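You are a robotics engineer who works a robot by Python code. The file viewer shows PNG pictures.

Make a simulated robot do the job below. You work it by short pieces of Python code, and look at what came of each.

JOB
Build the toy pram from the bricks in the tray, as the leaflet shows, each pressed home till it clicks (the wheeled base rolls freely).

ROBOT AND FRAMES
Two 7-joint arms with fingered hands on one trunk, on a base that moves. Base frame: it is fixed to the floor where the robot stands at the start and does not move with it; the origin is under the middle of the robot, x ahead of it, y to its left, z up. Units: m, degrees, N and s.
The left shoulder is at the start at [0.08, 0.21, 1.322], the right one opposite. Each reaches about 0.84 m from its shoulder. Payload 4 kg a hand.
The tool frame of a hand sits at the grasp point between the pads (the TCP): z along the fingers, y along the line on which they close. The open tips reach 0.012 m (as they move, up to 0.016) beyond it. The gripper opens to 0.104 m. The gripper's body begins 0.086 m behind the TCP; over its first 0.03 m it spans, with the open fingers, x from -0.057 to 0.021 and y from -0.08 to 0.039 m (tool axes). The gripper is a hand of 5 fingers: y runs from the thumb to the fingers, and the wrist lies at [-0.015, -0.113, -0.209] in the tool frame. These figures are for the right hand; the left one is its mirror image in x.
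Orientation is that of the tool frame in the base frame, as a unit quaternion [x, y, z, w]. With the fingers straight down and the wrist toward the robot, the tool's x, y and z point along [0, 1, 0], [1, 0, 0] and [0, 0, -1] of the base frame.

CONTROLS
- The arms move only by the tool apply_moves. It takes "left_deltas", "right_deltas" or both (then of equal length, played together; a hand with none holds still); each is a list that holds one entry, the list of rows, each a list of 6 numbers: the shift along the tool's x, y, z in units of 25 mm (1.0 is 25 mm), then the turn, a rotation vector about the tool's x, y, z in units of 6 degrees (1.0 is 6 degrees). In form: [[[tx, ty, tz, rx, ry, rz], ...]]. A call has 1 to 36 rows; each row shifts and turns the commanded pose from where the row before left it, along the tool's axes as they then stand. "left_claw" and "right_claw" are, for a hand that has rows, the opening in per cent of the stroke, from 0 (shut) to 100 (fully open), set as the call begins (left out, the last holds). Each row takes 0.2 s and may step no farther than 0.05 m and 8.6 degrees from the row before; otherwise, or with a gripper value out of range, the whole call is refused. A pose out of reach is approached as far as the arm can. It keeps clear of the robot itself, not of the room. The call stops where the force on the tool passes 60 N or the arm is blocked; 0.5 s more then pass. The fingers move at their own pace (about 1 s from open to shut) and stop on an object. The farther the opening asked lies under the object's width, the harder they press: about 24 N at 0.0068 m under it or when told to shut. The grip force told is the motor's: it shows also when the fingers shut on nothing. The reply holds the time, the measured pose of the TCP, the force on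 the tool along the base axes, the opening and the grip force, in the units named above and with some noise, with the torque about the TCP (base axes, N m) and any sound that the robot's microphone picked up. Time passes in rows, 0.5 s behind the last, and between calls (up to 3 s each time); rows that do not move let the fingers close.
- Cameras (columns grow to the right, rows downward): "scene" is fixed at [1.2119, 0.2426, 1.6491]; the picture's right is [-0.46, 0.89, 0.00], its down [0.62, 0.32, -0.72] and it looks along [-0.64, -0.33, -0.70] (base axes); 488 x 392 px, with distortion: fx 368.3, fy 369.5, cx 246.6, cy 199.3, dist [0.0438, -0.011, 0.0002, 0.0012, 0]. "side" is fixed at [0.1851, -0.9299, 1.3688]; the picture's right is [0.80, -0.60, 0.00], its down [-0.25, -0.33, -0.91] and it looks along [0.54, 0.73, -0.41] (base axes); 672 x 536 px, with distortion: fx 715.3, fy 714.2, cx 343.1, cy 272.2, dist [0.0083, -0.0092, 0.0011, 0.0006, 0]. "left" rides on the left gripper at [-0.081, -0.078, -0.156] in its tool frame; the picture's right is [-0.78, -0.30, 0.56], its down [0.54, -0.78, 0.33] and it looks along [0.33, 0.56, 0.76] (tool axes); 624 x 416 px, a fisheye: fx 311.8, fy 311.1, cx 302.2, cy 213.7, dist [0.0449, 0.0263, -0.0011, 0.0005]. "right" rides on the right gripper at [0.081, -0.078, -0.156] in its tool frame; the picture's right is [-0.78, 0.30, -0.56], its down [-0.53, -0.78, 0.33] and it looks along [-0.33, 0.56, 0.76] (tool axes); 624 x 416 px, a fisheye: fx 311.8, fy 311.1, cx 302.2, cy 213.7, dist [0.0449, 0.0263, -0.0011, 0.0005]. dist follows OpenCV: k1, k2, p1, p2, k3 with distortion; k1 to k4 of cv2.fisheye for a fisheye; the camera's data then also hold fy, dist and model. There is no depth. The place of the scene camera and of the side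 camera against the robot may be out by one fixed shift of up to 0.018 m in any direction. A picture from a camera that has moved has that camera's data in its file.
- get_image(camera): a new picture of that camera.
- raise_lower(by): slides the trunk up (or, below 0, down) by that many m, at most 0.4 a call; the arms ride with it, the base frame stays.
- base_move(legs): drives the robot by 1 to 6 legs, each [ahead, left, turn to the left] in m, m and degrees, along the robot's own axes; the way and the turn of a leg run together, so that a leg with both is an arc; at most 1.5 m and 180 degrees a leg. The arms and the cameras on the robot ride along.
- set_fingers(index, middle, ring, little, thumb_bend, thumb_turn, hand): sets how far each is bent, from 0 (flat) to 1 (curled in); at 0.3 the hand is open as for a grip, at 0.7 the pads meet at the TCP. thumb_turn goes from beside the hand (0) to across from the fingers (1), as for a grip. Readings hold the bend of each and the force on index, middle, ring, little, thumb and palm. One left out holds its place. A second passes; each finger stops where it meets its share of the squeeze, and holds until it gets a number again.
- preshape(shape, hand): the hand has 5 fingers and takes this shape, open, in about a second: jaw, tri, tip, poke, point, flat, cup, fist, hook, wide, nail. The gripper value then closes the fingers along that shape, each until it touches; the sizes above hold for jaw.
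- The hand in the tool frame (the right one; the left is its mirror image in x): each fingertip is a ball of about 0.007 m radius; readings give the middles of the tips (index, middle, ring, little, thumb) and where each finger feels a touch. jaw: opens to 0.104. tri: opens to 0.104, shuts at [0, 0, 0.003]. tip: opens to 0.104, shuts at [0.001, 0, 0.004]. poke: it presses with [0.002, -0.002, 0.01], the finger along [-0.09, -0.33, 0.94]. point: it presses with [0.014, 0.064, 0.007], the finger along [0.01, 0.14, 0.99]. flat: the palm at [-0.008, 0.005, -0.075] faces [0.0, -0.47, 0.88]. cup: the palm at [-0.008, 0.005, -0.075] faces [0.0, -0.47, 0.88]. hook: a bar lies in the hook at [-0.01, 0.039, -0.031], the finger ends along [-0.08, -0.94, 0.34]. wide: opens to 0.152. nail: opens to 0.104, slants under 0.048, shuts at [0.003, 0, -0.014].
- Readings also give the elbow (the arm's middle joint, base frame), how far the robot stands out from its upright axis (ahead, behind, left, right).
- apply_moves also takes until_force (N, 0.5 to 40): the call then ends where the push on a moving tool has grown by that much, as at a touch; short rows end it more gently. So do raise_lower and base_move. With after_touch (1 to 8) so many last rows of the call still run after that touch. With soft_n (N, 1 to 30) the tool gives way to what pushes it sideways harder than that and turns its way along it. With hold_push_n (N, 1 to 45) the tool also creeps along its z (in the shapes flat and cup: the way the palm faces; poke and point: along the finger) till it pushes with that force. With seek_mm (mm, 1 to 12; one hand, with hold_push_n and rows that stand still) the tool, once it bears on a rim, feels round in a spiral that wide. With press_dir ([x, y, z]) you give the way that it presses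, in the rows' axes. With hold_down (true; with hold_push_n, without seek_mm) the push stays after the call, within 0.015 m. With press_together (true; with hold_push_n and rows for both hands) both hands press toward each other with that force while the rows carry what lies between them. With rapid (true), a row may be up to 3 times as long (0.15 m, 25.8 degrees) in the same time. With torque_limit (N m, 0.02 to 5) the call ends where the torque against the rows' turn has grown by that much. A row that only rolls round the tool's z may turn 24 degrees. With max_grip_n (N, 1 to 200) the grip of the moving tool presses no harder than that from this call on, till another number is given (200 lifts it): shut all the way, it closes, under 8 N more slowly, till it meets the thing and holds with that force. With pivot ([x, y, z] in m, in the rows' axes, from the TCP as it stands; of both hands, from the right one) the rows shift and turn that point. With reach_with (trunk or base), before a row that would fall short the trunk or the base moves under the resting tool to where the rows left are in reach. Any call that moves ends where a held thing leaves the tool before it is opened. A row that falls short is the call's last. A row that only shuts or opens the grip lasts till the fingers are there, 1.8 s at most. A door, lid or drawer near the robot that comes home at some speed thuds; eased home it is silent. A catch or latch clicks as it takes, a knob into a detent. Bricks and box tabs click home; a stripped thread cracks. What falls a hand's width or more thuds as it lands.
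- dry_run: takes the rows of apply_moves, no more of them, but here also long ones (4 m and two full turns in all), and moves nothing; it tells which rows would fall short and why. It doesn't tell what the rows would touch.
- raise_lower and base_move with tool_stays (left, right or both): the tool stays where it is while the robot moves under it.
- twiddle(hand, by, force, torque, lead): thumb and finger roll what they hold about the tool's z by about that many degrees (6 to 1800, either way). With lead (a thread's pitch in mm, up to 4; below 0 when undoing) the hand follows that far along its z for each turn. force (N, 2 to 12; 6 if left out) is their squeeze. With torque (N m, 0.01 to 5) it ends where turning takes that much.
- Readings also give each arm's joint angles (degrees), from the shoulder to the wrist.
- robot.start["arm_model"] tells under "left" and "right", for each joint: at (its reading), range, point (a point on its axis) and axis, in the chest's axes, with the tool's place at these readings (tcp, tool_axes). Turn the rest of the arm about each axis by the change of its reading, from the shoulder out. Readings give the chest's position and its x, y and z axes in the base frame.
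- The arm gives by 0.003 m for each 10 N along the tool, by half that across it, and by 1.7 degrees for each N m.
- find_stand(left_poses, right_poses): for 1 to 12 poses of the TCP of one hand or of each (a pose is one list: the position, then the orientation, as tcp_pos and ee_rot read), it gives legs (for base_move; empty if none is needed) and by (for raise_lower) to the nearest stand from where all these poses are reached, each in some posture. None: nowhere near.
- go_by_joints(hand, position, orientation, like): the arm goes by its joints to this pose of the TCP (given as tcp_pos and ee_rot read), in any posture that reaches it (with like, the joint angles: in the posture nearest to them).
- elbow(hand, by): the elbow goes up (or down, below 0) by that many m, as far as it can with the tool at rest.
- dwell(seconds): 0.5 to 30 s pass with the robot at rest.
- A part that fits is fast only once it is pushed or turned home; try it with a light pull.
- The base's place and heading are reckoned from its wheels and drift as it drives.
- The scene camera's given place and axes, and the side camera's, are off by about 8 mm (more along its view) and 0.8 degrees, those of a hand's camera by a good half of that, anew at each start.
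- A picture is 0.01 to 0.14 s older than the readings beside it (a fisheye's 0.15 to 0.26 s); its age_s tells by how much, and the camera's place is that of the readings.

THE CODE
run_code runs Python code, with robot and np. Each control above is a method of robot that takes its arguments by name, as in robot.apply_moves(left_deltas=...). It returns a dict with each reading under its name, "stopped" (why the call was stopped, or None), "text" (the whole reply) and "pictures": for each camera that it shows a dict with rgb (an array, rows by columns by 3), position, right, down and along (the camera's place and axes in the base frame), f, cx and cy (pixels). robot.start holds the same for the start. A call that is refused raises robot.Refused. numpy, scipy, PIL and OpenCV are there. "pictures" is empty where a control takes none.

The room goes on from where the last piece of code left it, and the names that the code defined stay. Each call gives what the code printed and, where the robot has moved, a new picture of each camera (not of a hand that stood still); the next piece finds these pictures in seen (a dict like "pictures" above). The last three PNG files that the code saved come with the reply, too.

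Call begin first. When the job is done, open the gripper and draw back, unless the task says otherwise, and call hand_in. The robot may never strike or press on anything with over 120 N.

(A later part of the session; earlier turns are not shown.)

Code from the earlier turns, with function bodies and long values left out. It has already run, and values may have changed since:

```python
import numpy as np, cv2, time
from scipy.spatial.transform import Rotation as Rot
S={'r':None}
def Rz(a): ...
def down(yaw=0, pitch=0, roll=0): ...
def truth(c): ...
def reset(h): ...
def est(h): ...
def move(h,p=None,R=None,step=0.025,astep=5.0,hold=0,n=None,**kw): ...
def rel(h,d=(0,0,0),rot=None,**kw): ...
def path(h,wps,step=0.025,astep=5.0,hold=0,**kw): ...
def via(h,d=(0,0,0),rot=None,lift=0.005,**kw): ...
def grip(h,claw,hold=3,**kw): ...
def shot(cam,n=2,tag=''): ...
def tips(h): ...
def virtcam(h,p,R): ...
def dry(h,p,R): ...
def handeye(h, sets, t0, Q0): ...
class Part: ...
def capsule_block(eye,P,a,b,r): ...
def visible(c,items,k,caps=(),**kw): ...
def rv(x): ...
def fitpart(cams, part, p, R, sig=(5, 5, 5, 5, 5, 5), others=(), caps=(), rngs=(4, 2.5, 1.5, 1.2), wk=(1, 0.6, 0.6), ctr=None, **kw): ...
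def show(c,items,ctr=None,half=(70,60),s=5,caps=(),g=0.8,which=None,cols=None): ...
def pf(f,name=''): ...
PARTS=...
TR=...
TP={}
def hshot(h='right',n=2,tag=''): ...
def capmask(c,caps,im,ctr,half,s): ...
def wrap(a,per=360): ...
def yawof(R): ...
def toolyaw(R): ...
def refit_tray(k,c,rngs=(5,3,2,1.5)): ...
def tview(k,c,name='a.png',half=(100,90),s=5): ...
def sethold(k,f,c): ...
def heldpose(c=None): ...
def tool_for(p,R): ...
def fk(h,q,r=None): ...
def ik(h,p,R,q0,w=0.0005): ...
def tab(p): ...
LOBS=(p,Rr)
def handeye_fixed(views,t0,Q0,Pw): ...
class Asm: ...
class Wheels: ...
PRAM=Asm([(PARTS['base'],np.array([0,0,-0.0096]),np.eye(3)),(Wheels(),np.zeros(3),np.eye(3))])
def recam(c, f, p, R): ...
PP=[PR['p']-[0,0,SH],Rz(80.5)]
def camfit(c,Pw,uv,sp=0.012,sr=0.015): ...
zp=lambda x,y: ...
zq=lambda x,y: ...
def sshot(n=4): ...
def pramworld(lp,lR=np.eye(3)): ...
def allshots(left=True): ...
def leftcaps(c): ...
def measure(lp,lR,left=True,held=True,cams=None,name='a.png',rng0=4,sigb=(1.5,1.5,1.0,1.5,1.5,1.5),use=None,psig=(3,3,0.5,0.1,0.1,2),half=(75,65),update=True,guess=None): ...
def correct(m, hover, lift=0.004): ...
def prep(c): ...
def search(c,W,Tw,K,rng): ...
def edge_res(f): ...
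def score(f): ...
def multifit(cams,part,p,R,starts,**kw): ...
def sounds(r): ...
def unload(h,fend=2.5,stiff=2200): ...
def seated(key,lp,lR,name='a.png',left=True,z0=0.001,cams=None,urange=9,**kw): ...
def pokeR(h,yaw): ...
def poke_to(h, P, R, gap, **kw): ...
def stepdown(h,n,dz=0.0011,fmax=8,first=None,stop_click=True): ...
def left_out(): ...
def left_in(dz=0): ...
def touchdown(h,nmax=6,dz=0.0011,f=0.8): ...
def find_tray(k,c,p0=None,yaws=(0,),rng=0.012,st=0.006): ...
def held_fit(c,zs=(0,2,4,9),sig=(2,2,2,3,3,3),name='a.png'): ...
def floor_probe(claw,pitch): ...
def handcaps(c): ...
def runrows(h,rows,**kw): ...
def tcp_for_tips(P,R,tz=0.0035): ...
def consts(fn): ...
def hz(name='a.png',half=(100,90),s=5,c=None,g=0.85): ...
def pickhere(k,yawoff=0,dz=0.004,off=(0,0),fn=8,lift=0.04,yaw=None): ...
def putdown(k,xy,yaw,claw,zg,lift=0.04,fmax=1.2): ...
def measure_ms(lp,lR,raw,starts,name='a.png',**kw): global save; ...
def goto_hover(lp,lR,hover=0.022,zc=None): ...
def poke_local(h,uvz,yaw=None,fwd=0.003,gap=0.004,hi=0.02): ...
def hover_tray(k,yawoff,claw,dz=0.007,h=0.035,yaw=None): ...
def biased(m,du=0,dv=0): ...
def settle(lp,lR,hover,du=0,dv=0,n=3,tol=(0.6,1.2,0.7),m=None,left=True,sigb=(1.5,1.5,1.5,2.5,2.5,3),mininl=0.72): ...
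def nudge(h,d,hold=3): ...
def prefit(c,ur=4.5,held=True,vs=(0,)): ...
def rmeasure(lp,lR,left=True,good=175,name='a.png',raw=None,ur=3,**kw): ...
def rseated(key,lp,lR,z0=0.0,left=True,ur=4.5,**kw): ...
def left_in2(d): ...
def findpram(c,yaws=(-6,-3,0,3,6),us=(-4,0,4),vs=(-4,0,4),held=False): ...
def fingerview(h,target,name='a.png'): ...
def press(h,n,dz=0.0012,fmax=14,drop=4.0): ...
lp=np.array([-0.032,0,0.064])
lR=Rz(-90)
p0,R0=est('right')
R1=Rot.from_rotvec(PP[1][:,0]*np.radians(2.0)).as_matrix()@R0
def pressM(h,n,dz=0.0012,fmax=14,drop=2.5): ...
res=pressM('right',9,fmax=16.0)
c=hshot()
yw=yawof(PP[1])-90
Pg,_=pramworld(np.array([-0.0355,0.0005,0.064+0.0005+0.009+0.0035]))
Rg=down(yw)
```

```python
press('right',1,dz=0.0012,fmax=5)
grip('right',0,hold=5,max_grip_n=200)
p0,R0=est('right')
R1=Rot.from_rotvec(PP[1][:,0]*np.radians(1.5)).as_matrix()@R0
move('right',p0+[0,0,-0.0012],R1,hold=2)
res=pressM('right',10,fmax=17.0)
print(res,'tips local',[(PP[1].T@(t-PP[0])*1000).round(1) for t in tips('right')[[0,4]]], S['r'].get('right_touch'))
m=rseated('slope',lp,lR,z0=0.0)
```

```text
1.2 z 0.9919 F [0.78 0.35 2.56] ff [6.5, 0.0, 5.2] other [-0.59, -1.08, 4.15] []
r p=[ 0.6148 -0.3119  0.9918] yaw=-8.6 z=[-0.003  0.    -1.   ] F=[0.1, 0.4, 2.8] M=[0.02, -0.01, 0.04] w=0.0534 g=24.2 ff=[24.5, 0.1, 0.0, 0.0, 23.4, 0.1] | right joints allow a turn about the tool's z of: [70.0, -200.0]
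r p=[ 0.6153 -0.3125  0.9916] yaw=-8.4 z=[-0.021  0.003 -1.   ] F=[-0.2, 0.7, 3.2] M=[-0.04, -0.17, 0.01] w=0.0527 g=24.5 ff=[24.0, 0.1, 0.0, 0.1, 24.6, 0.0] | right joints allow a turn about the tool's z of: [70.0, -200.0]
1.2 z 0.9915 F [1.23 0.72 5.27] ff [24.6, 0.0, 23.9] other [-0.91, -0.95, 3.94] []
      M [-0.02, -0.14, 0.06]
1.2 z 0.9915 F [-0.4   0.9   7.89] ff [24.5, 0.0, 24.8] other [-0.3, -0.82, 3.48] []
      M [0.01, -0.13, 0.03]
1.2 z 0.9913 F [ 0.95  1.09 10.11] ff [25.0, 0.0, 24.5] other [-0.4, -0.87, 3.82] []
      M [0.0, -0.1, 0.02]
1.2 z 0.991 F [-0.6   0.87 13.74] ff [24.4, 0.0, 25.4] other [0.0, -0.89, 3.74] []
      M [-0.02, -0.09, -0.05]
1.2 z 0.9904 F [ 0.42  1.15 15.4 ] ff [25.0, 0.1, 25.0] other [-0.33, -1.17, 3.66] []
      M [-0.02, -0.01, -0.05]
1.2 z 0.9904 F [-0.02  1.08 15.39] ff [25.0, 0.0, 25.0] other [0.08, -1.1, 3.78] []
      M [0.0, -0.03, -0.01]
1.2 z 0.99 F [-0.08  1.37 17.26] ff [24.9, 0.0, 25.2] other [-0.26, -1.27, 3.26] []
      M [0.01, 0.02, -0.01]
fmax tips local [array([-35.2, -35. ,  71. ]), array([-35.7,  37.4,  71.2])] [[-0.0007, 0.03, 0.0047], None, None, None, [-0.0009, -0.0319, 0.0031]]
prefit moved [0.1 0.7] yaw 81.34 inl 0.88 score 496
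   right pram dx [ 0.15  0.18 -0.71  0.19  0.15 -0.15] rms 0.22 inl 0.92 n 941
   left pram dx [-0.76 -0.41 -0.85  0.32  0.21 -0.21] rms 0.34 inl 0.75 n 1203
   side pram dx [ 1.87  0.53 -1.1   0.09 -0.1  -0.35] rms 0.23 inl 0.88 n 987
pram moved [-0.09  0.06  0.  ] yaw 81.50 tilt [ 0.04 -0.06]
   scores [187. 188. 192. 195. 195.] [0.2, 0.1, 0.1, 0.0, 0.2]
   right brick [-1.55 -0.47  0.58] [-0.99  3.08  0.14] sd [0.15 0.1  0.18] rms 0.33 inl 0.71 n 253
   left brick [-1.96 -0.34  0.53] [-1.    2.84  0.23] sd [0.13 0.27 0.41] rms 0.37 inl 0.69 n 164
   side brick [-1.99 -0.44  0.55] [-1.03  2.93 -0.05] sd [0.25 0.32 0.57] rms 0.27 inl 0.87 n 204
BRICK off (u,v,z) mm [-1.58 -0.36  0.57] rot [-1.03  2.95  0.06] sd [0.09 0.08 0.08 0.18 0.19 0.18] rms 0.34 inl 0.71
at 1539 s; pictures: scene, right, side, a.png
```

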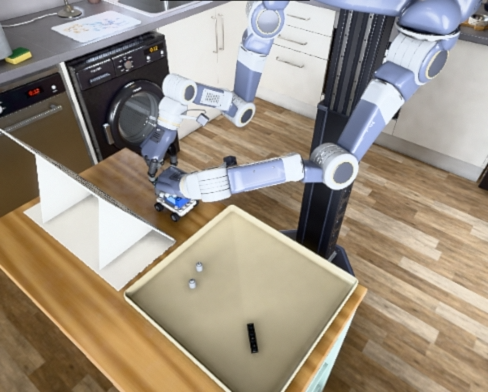

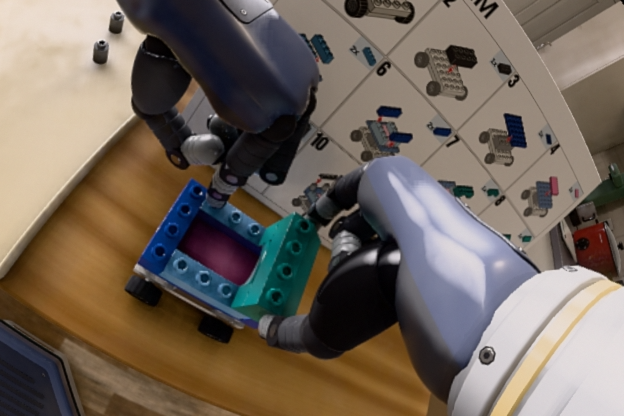

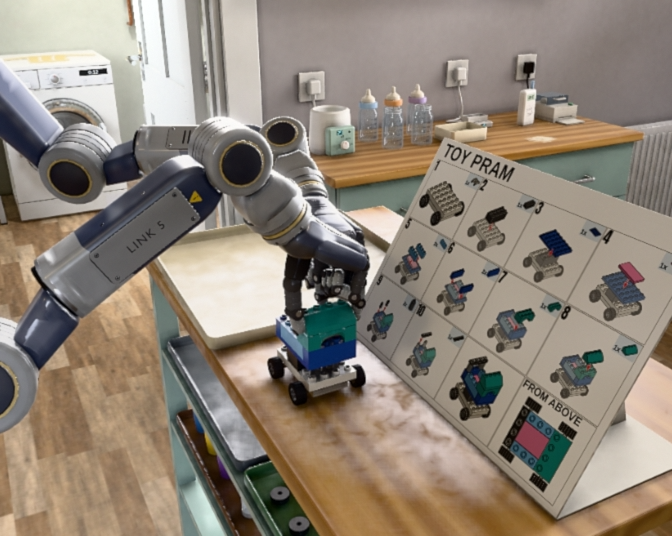

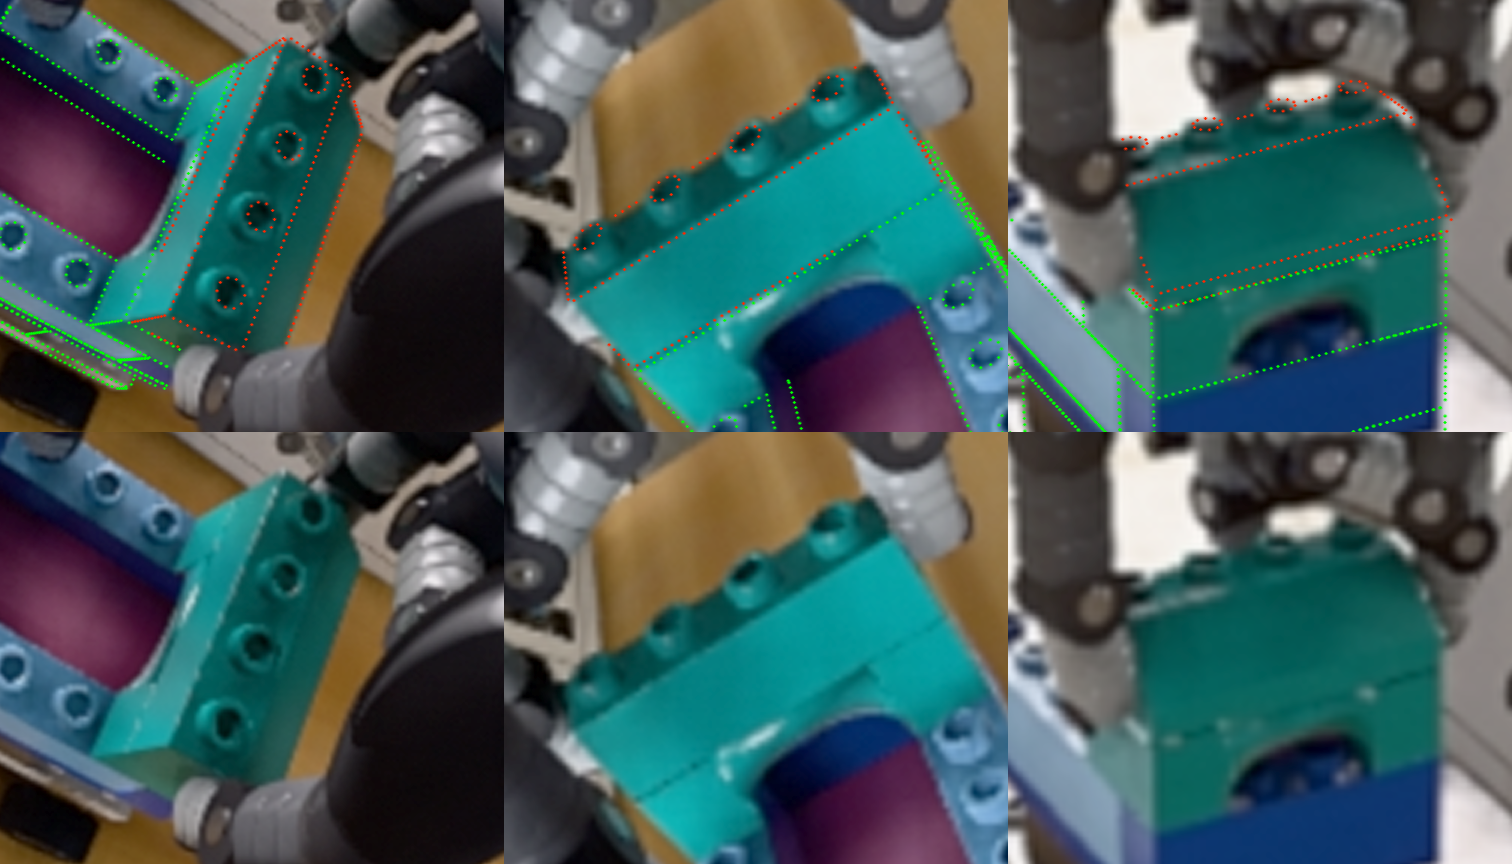

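```python
p0,R0=est('right')
R1=Rot.from_rotvec(PP[1][:,0]*np.radians(1.2)).as_matrix()@R0
r=move('right',p0+[0,0,-0.0011],R1,hold=2); print(sounds(r))
if not sounds(r):
    res=pressM('right',3,fmax=21.0)
print(res,'tips local',[(PP[1].T@(t-PP[0])*1000).round(1) for t in tips('right')[[0,4]]], S['r'].get('right_touch'))
m=rseated('slope',lp,lR,z0=0.0)
```

```text
off by [0.5 0.2 8.9] [-0.3 -0.7  0.2]
r p=[ 0.6153 -0.3122  0.9908] yaw=-8.6 z=[-0.034 -0.    -0.999] F=[-0.4, 0.9, 17.4] M=[-0.01, -0.06, 0.04] w=0.0524 g=23.7 ff=[24.4, 0.0, 0.0, 0.0, 24.5, 0.0] | right joints allow a turn about the tool's z of: [70.0, -190.0] / heard: click
['heard: click']
fmax tips local [array([-35.9, -35. ,  68.8]), array([-36.8,  37.5,  72.7])] [[-0.0011, 0.0301, 0.0039], None, None, None, [-0.0009, -0.0316, 0.0028]]
prefit moved [-1.2  0.5] yaw 81.16 inl 0.82 score 450
   right pram dx [-0.23  0.08  1.18  0.18  0.17 -0.28] rms 0.24 inl 0.91 n 936
   left pram dx [-0.83  0.25 -0.87  0.28  0.09 -0.19] rms 0.35 inl 0.73 n 1187
   side pram dx [ 1.53  1.02 -0.87  0.12 -0.12 -0.41] rms 0.24 inl 0.88 n 994
pram moved [0.15 0.12 0.01] yaw 81.54 tilt [ 0.04 -0.04]
   scores [193. 194. 193. 194. 194.] [0.1, 0.0, 0.1, 0.0, 0.0]
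   right brick [-0.49 -0.08 -0.16] [-0.29 -0.63 -0.22] sd [0.12 0.1  0.16] rms 0.29 inl 0.83 n 266
   left brick [-0.77  0.01 -0.14] [-0.3  -0.7   0.34] sd [0.11 0.24 0.38] rms 0.29 inl 0.77 n 185
   side brick [-0.93 -0.2  -0.12] [-0.4  -0.68  0.16] sd [0.29 0.32 0.6 ] rms 0.30 inl 0.78 n 205
BRICK off (u,v,z) mm [-0.54 -0.   -0.12] rot [-0.32 -0.69 -0.03] sd [0.08 0.1  0.08 0.26 0.19 0.17] rms 0.32 inl 0.76
at 1541 s; pictures: scene, side, a.png
```

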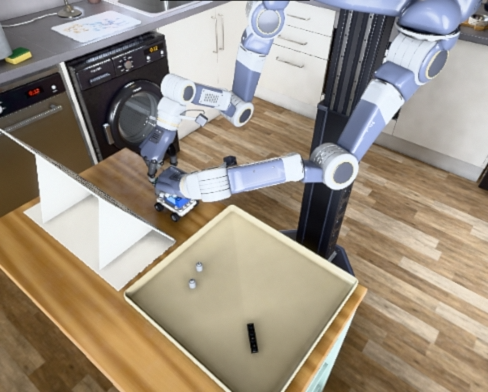

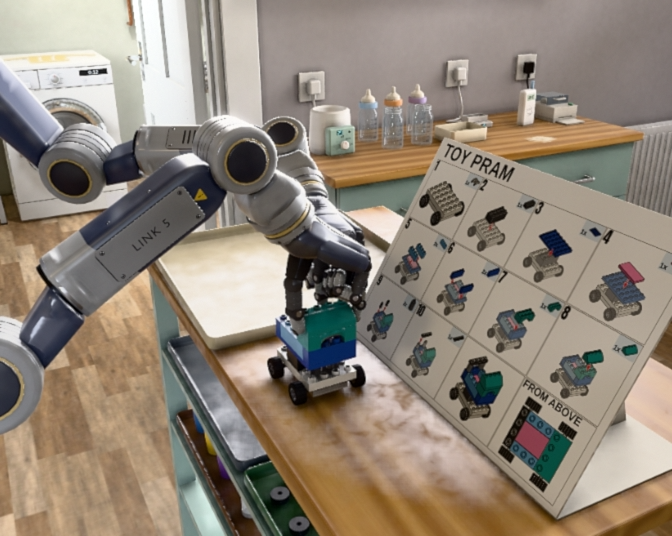

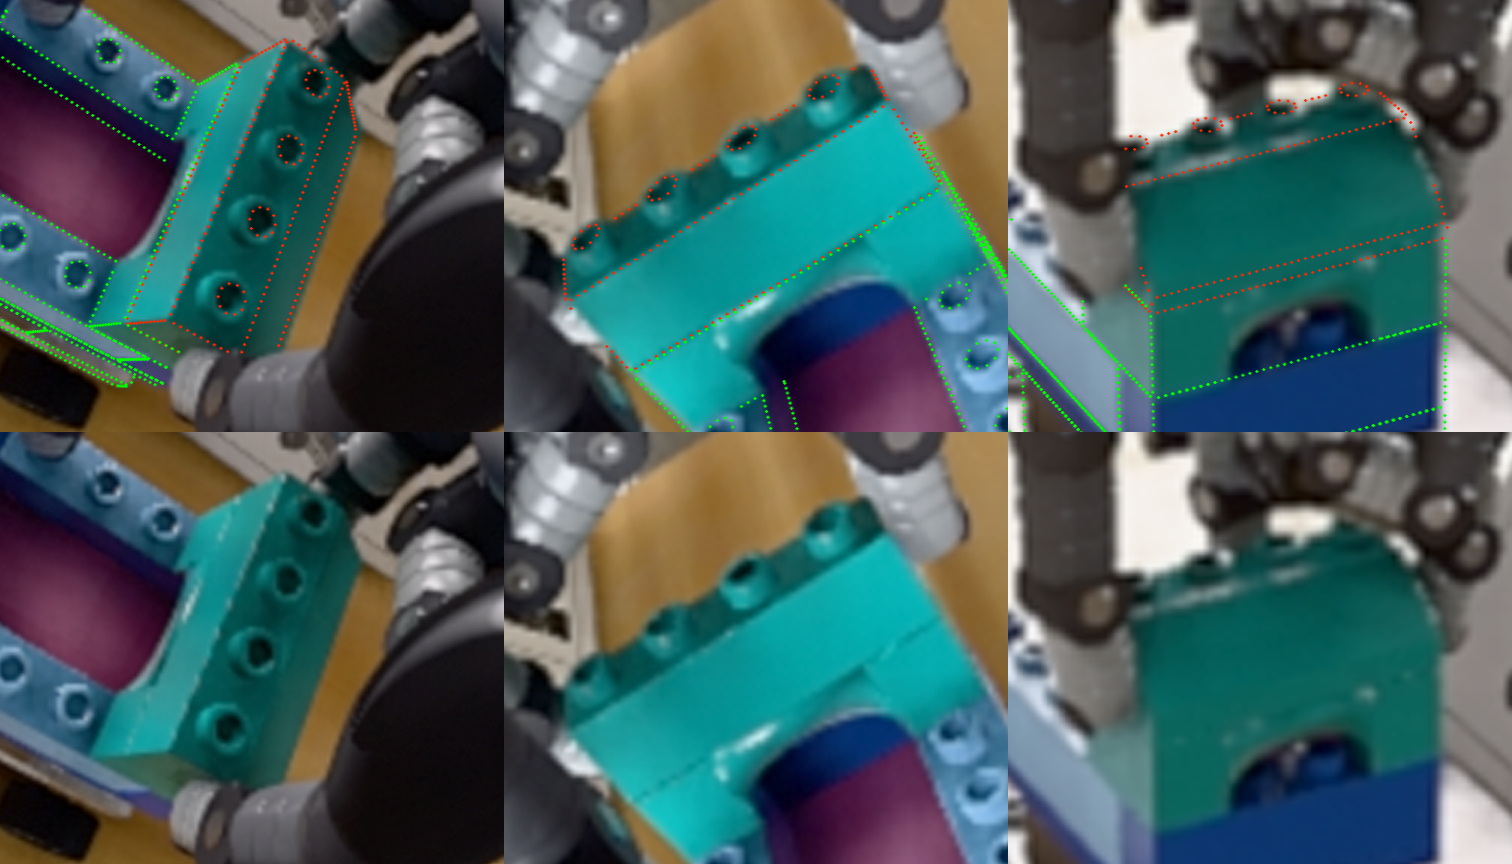

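```python
PRAM.items.append((PARTS[TR['slope'][0]],lp.copy(),lR.copy()))
unload('right')
unload('left',stiff=1400,fend=1.5)
rel('left',(0,0,0.016),hold=1)
path('left',[(est('left')[0]+[0,0.02,0.01],est('left')[1]),(LOBS[0]+[0,0.01,0.01],LOBS[1])],hold=0)
grip('right',78,hold=6,max_grip_n=200)
rel('right',(0,0,0.03),step=0.006)
p0,R0=est('right'); move('right',p0+[0,0,0.025],down(toolyaw(R0)),step=0.015,hold=2)
left_out()
c=hshot(); findpram(c,yaws=(0,),us=(-4,0,4),vs=(0,))
print(PARTS.keys(), TR)
```

```text
unload F 17.33 up 6.3 []
  unload F 7.42 up 2.5 []
  unload F 4.1 up 1.2 []
  F 1.16
  unload F 5.06 up 2.5 []
  F 1.14
l p=[ 0.6522 -0.2504  0.9907] yaw=-98.3 z=[-0.14  -0.313 -0.94 ] F=[0.9, -0.3, 0.1] M=[-0.04, -0.03, 0.0] w=0.0002 g=0.0 ff=[0.1, 0.1, 0.0, 0.0, 0.1, 0.0] | left joints allow a turn about the tool's z of: [30.0, -170.0]
l p=[ 0.6862 -0.1827  0.9978] yaw=-88.2 z=[ 0.017 -0.571 -0.821] F=[-0.2, -0.2, -0.2] M=[0.0, -0.01, 0.01] w=0.0002 g=0.1 ff=[0.0, 0.0, 0.0, 0.0, 0.0, 0.0] | left joints allow a turn about the tool's z of: [110.0, -240.0]
r p=[ 0.6144 -0.3115  0.9909] yaw=-8.6 z=[-0.048  0.004 -0.999] F=[0.9, 0.4, 0.2] M=[0.01, 0.01, 0.0] w=0.0799 g=0.0 ff=[0.0, 0.0, 0.1, 0.0, 0.1, 0.1] | right joints allow a turn about the tool's z of: [70.0, -190.0]
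r p=[ 0.6149 -0.3141  1.022 ] yaw=-8.6 z=[-0.048  0.004 -0.999] F=[0.6, -0.4, 0.3] M=[-0.02, -0.02, 0.0] w=0.0799 g=0.0 ff=[0.0, 0.0, 0.1, 0.1, 0.0, 0.1] | right joints allow a turn about the tool's z of: [60.0, -200.0]
r p=[ 0.6151 -0.3115  1.0456] yaw=-8.6 z=[-0.007  0.005 -1.   ] F=[-0.3, 0.2, 0.0] M=[-0.01, 0.01, 0.02] w=0.0799 g=0.0 ff=[0.0, 0.0, 0.1, 0.0, 0.0, 0.0] | right joints allow a turn about the tool's z of: [60.0, -200.0]
left elbow [0.379, 0.2482, 1.0381] [41.2, 20.2, 19.0, 97.6, 62.3, -69.3, -57.8]
[611, 610, 330]
pram [ 0.6193 -0.2802  0.9166] yaw 81.52 inl 0.78 [[ 0.657 -0.173  0.917]]
dict_keys(['base', 'grey', 'plate', 'pink', 'black', 'arch', 'slope', 'b14', 'round']) {'grey': ['grey', 0.745, 0.106, 57.4, [0, 1, 2, 3]], 'plate': ['plate', 0.862, -0.059, -73, [0, 2]], 'pink': ['pink', 0.938, 0.058, -54, [0, 2]], 'black': ['black', 0.872, 0.098, 36, [0, 1, 2]], 'arch': ['arch', 0.798, 0.18, -28, [0, 1, 2]], 'slope': ['slope', 0.663, 0.213, -14, [1, 3]], 'blueA': ['b14', 0.668, 0.088, 6, [0, 1, 3]], 'blueB': ['b14', 0.706, -0.051, 26, [0]], 'lightA': ['b14', 0.638, -0.047, 48, [0]], 'lightB': ['b14', 0.647, -0.104, -2, [0]], 'roundA': ['round', 0.712, 0.21, 0, [0, 1, 3]], 'roundB': ['round', 0.937, -0.01, 0, [0, 2]]}
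at 1562 s; pictures: scene, right, left, side
```

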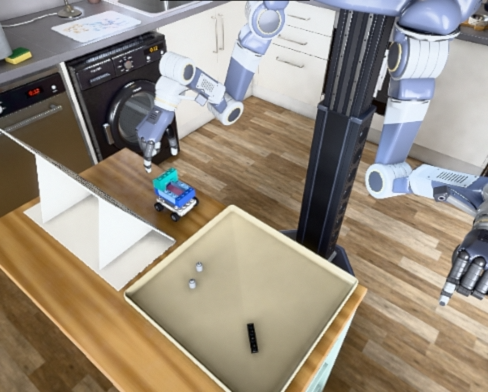

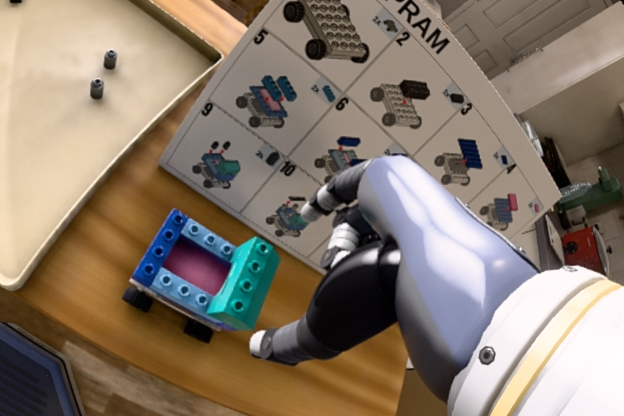

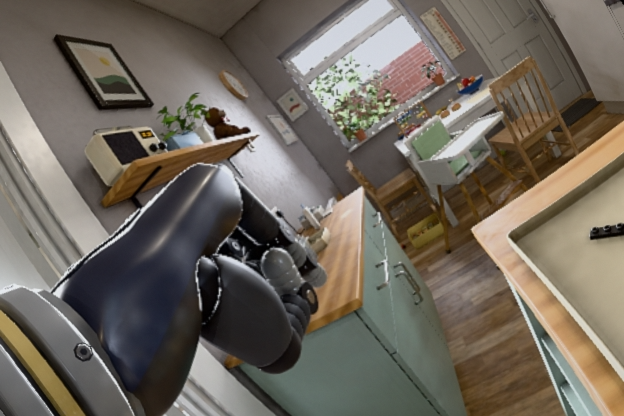

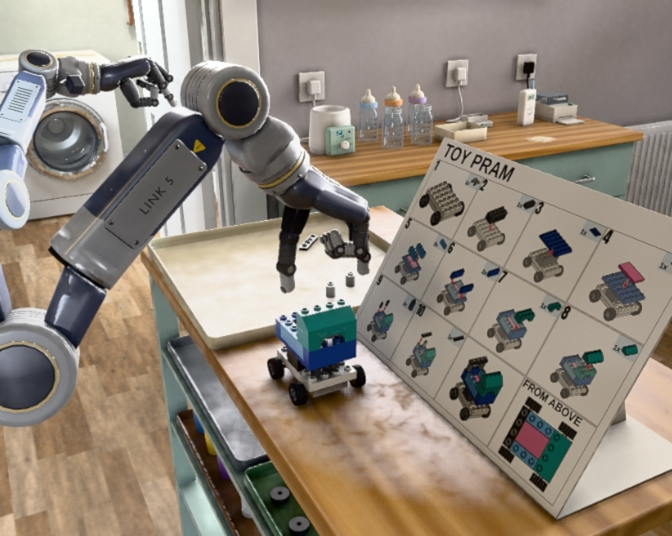

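```python
c=hover_tray('roundB',0,30,dz=0.005,h=0.035,yaw=-20)
f=TP['roundB']; print(f['p'],f['inl']); print(np.array(S['r']['right_fingertips']).round(4))
f=find_tray('roundA',c,rng=0.003,st=0.003)
```

```text
-20 every row is in reach
r p=[ 0.7778 -0.0952  0.9418] yaw=-20.0 z=[-0.002  0.003 -1.   ] F=[-0.4, 0.1, 0.6] M=[0.02, -0.04, -0.03] w=0.0307 g=0.2 ff=[0.0, 0.0, 0.0, 0.0, 0.0, 0.1] | right joints allow a turn about the tool's z of: [60.0, -110.0]
roundB p [ 0.7753 -0.0981  0.8881] yaw 0.00 tilt [0. 0.] sd [0.13 0.23 0.39 0.   0.   0.  ] rms 0.33 inl 0.73 n 82
elbow [0.4219, -0.2412, 1.0948]
[ 0.7753 -0.0981  0.8881] 0.7336918394111077
[[ 0.0003  0.0228  0.004 ]
 [-0.0093 -0.0037 -0.0475]
 [-0.0252 -0.0074 -0.0547]
 [-0.036  -0.0082 -0.0636]
 [ 0.     -0.0238  0.0035]]
roundA p [ 0.8238 -0.0855  0.8882] yaw -0.00 tilt [-0. -0.] sd [0.2  0.2  0.39 0.   0.   0.  ] rms 0.27 inl 0.83 n 96
at 1567 s; pictures: scene, right, side, a.png
```

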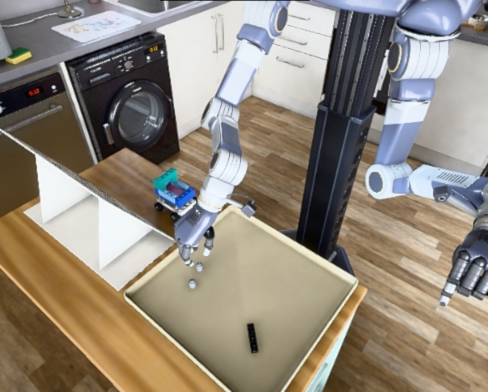

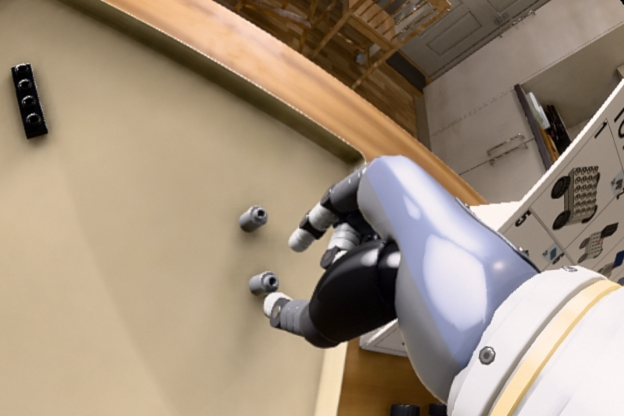

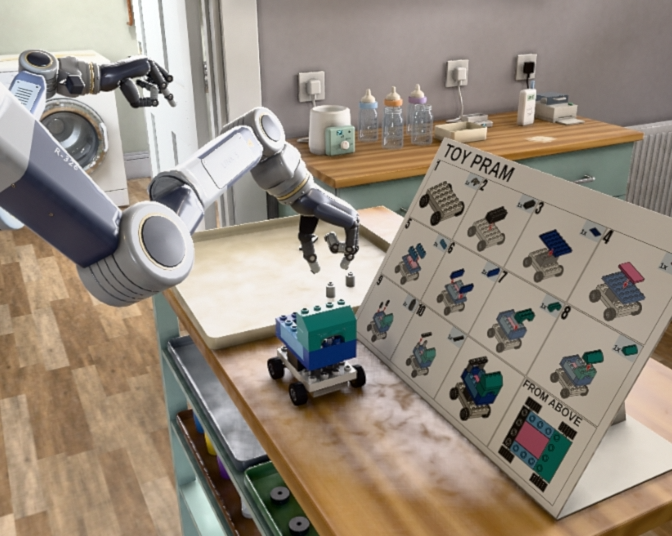

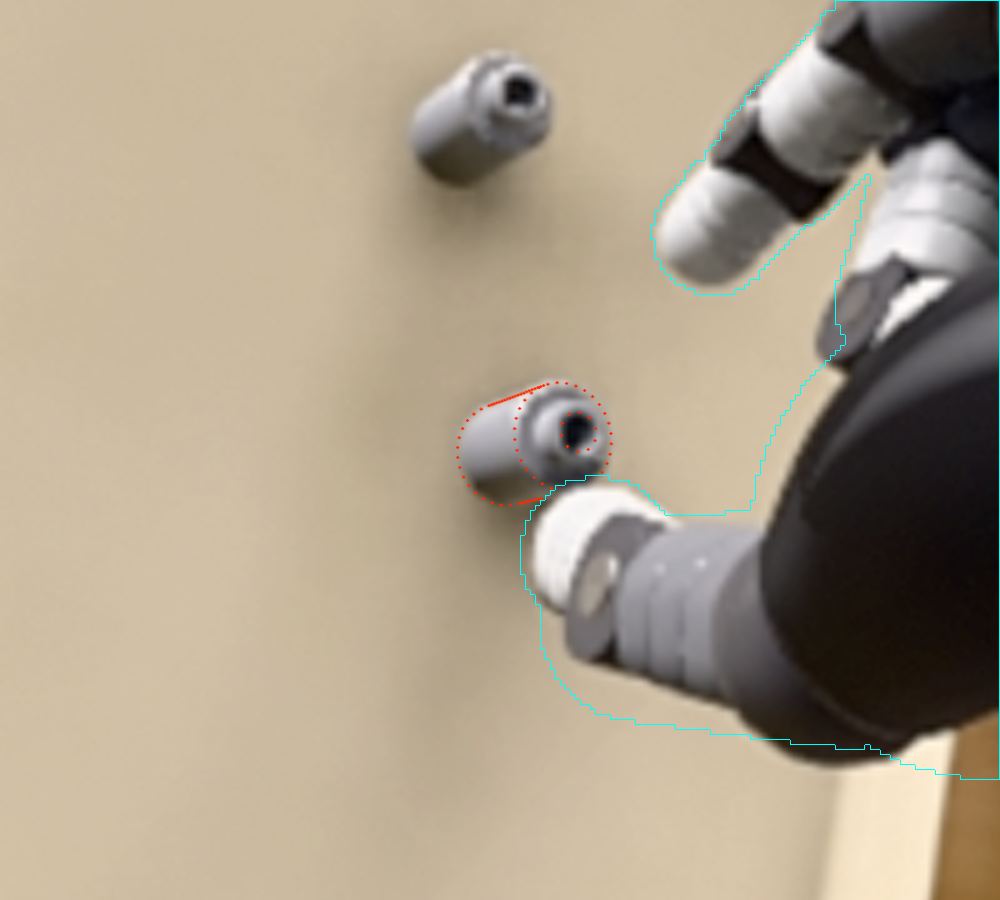

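```python
def around(k,yaw,z=0.906):
    f=TP[k]; R=down(yaw); P=np.r_[f['p'][:2],z]
    p0,R0=est('right')
    path('right',[(np.r_[P[:2],p0[2]-0.003],R,0.004),(P+[0,0,0.016],R,0.006)],hold=0,quiet=True)
    r=move('right',P,R,step=0.004,hold=3,until_force=4)
    return lookround(k)
def lookround(k):
    c=hshot(); f=find_tray(k,c,rng=0.002,st=0.002); tview(k,c)
    t=c['tR'].T@(f['p']-c['tp'])*1e3; print('round in tool',t.round(1),'tips',(c['tips'][[0,4]]*1e3).round(1).tolist())
    return c,t
c,t=around('roundB',-20)
```

```text
r p=[ 0.7757 -0.0978  0.9055] yaw=-19.8 z=[-0.002  0.003 -1.   ] F=[0.1, -0.5, 0.0] M=[0.01, 0.0, 0.01] w=0.0307 g=0.1 ff=[0.1, 0.0, 0.0, 0.1, 0.0, 0.0] | right joints allow a turn about the tool's z of: [60.0, -110.0]
roundB p [ 0.7758 -0.0982  0.8882] yaw 0.00 tilt [0. 0.] sd [0.13 0.25 0.38 0.   0.   0.  ] rms 0.36 inl 0.77 n 94
round in tool [ 0.   0.5 17.7] tips [[0.3, 22.8, 4.0], [0.0, -23.8, 3.5]]
at 1571 s; pictures: scene, right, side, a.png
```

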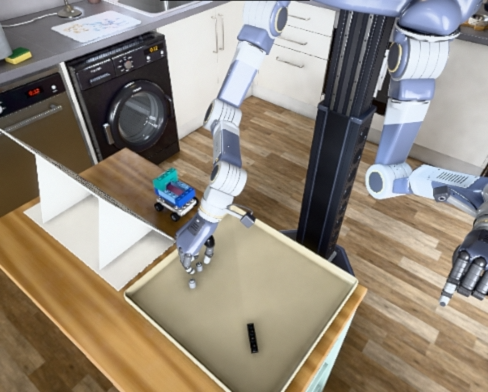

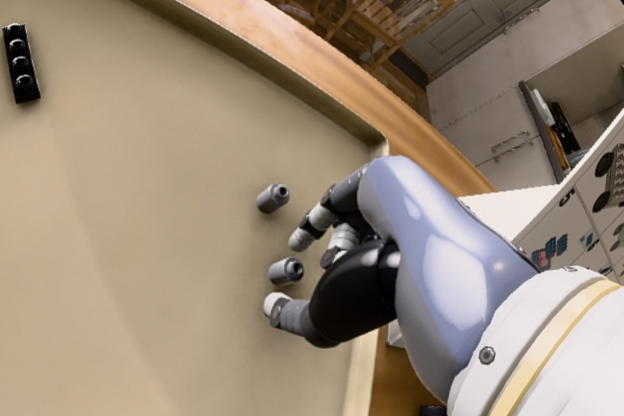

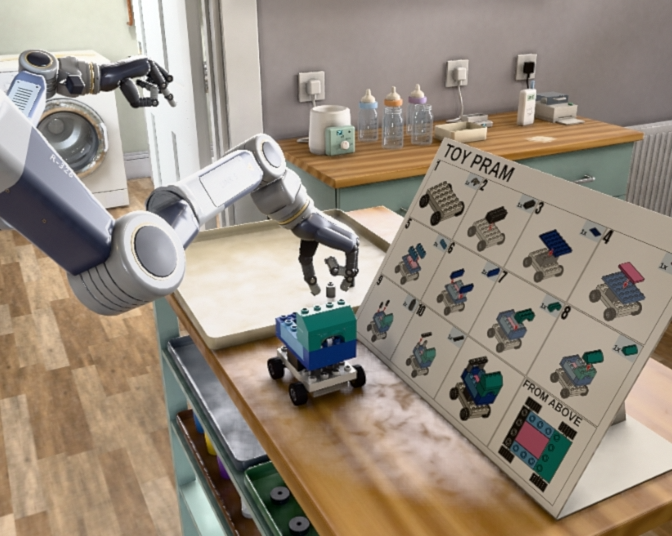

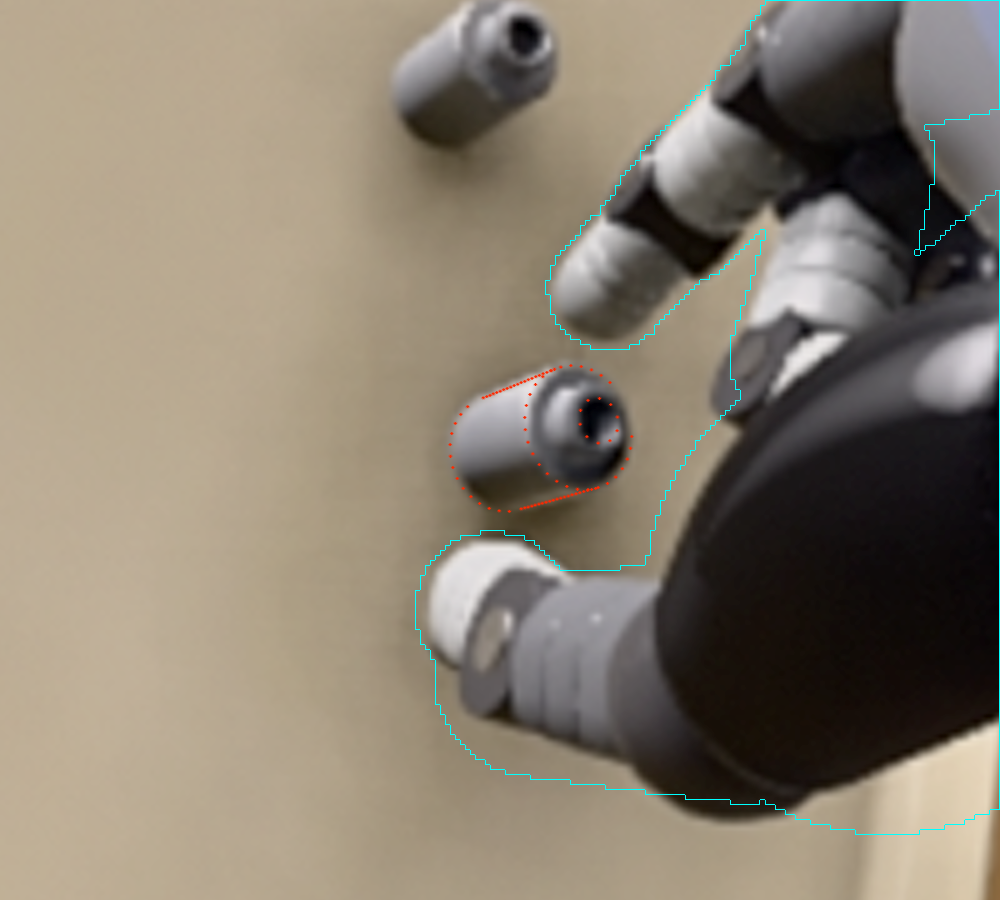

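```python
grip('right',0,hold=9,max_grip_n=6)
print(S['r'].get('right_touch'))
c,t=lookround('roundB'); sethold('roundB',TP['roundB'],c)
rel('right',(0,0,0.012),step=0.004)
rel('right',(0,0,0.03),step=0.01,hold=2)
c=hshot(); f=held_fit(c,name='h.png')
```

```text
r p=[ 0.7757 -0.0978  0.9055] yaw=-20.0 z=[-0.002  0.003 -1.   ] F=[-0.6, 0.8, -0.7] M=[0.0, 0.02, 0.0] w=0.0111 g=6.1 ff=[5.3, 0.0, 0.0, 0.0, 5.3, 0.0] | right joints allow a turn about the tool's z of: [60.0, -110.0]
[[0.0001, 0.0081, 0.0046], None, None, None, [-0.0004, -0.0066, 0.0029]]
roundB p [ 0.7764 -0.0988  0.8881] yaw 0.00 tilt [0. 0.] sd [0.16 0.27 0.39 0.   0.   0.  ] rms 0.31 inl 0.78 n 61
round in tool [-0.4  1.2 17.8] tips [[-0.1, 13.3, 4.4], [0.4, -13.0, 3.2]]
held roundB t [-0.39  1.22 17.81] long axis [ 0.3413  0.9399 -0.0005] up [ 0.0005 -0.0007 -1.    ]
r p=[ 0.773  -0.0981  0.9187] yaw=-20.0 z=[-0.002 -0.001 -1.   ] F=[-0.2, -0.3, -0.2] M=[0.0, -0.05, -0.01] w=0.0111 g=6.1 ff=[5.2, 0.0, 0.0, 0.1, 5.1, 0.0] | right joints allow a turn about the tool's z of: [60.0, -110.0]
r p=[ 0.7745 -0.0976  0.948 ] yaw=-20.0 z=[-0.002 -0.001 -1.   ] F=[-0.1, 1.2, -0.1] M=[0.02, 0.04, 0.02] w=0.0111 g=6.0 ff=[5.2, 0.0, 0.1, 0.0, 5.1, 0.0] | right joints allow a turn about the tool's z of: [70.0, -110.0]
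 p [ 0.7755 -0.0981  0.9312] yaw 0.01 tilt [ 1.28 -0.22] sd [0.41 0.64 1.17 0.9  0.78 3.  ] rms 0.20 inl 0.90 n 64
[32. 42. 40. 32. 35. 21.]
in tool [ 0.1  0.7 16.9] touch [[-0.0007, 0.0075, 0.0045], None, None, None, [-0.0005, -0.0071, 0.0026]] tips [[-0.1, 13.3, 4.4], [-8.7, -1.9, -58.2], [0.4, -13.0, 3.2]]
at 1577 s; pictures: scene, right, side, a.png, h.png
```

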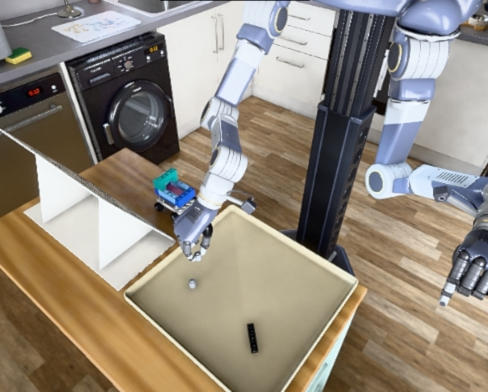

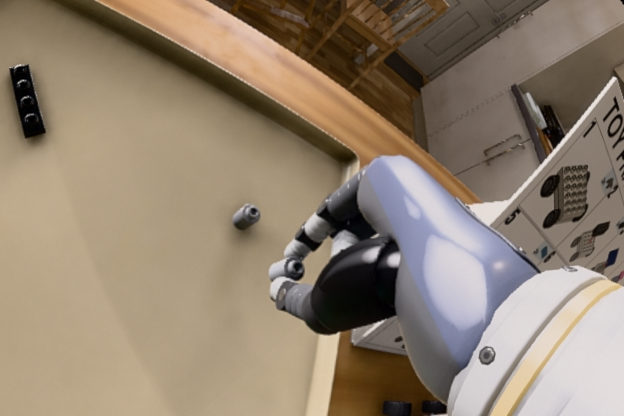

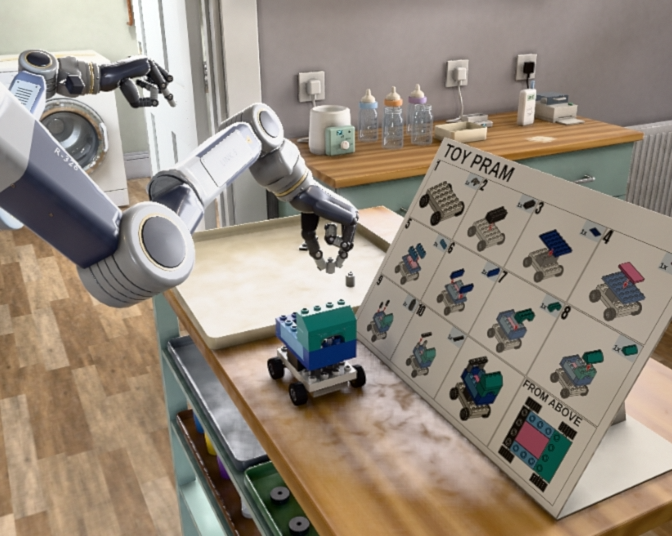

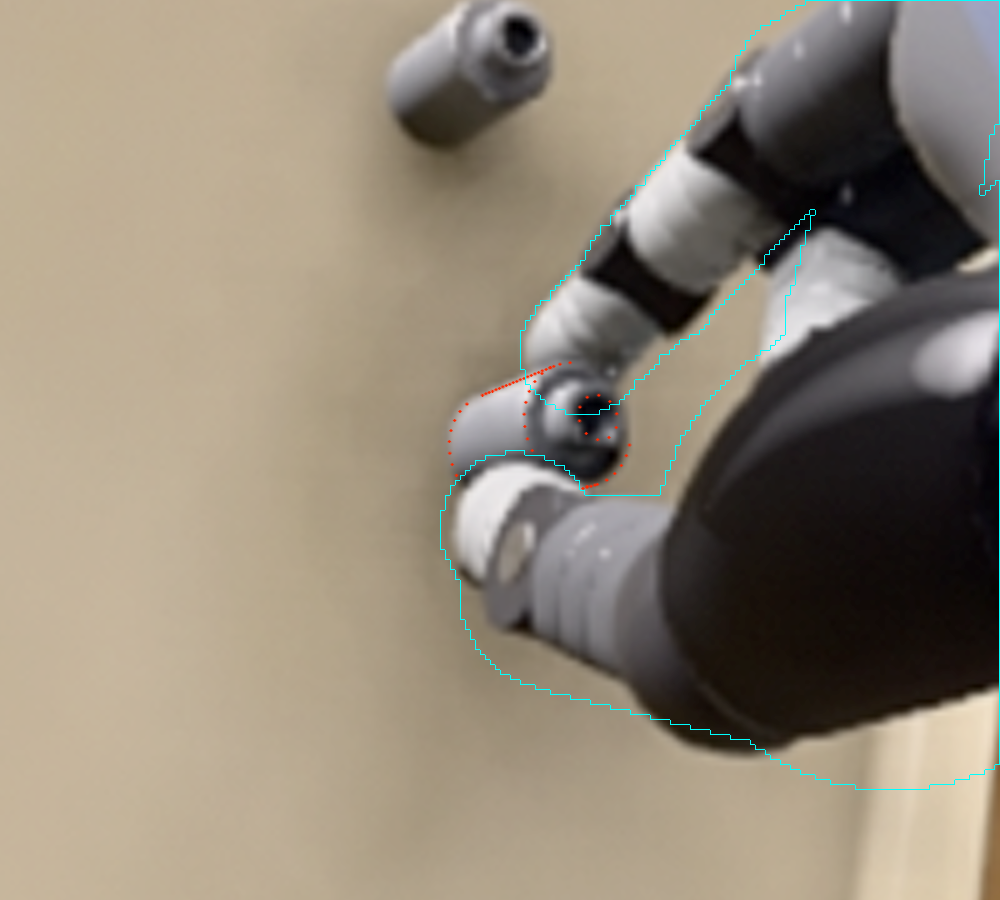

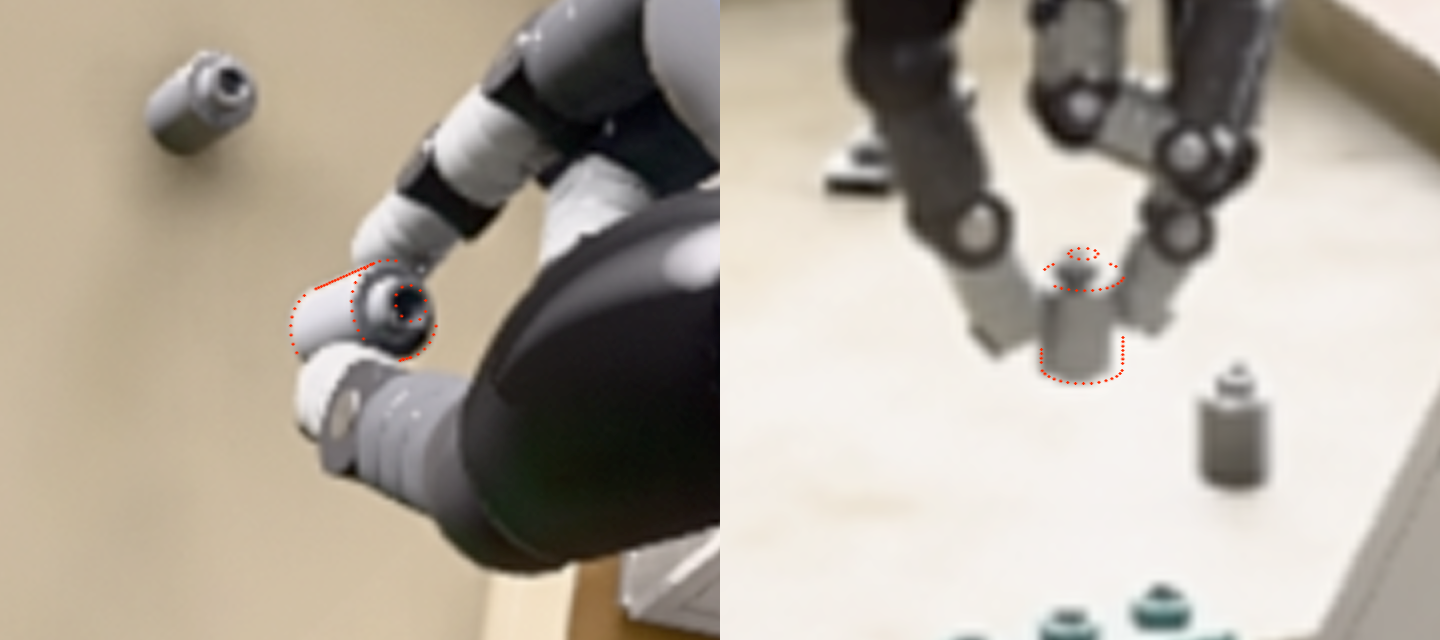

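```python
lp=np.array([0.040,-0.024,0.0448]); lR=Rz(11-yawof(PP[1]))
pw,Rw=pramworld(lp,lR); tp,tR=tool_for(pw+[0,0,0.016],Rw); print(tp,toolyaw(tR))
assert abs(toolyaw(tR)+9)<5
goto_hover(lp,lR,hover=0.016,zc=1.025)
left_in2([0.004,0.025,0])
m=rmeasure(lp,lR,good=60)
```

```text
[ 0.6478 -0.2436  0.9952] -8.958116679607835
r p=[ 0.6482 -0.244   0.9955] yaw=-9.1 z=[-0.003 -0.003 -1.   ] F=[0.3, 0.1, 0.4] M=[-0.02, 0.01, -0.01] w=0.0111 g=6.3 ff=[5.1, 0.0, 0.0, 0.0, 5.1, 0.0] | right joints allow a turn about the tool's z of: [70.0, -200.0]
left elbow [0.4325, 0.1809, 1.0509]
prefit moved [ 2.  -0.7] yaw 81.77 inl 0.65 score 468
pram moved [-0.26  0.26  0.02] yaw 82.01 tilt [ 0.04 -0.12]
   right brick [-1.75  1.16 16.31] [-0.25  0.78  0.  ] sd [0.14 0.15 0.  ] rms 0.21 inl 0.91 n 65
   left brick [-2.03  0.94 16.32] [-0.27  0.74  0.  ] sd [0.14 0.41 0.  ] rms 0.22 inl 0.88 n 54
   side brick [-1.91  1.47 16.3 ] [-0.26  0.73  0.  ] sd [0.33 0.41 0.  ] rms 0.23 inl 0.93 n 49
BRICK off (u,v,z) mm [-1.75  1.13 16.32] rot [-0.26  0.74  0.  ] sd [0.13 0.15 0.12 0.59 0.56 0.  ] rms 0.24 i
score 107
at 1590 s; pictures: scene, right, left, side, a.png
```

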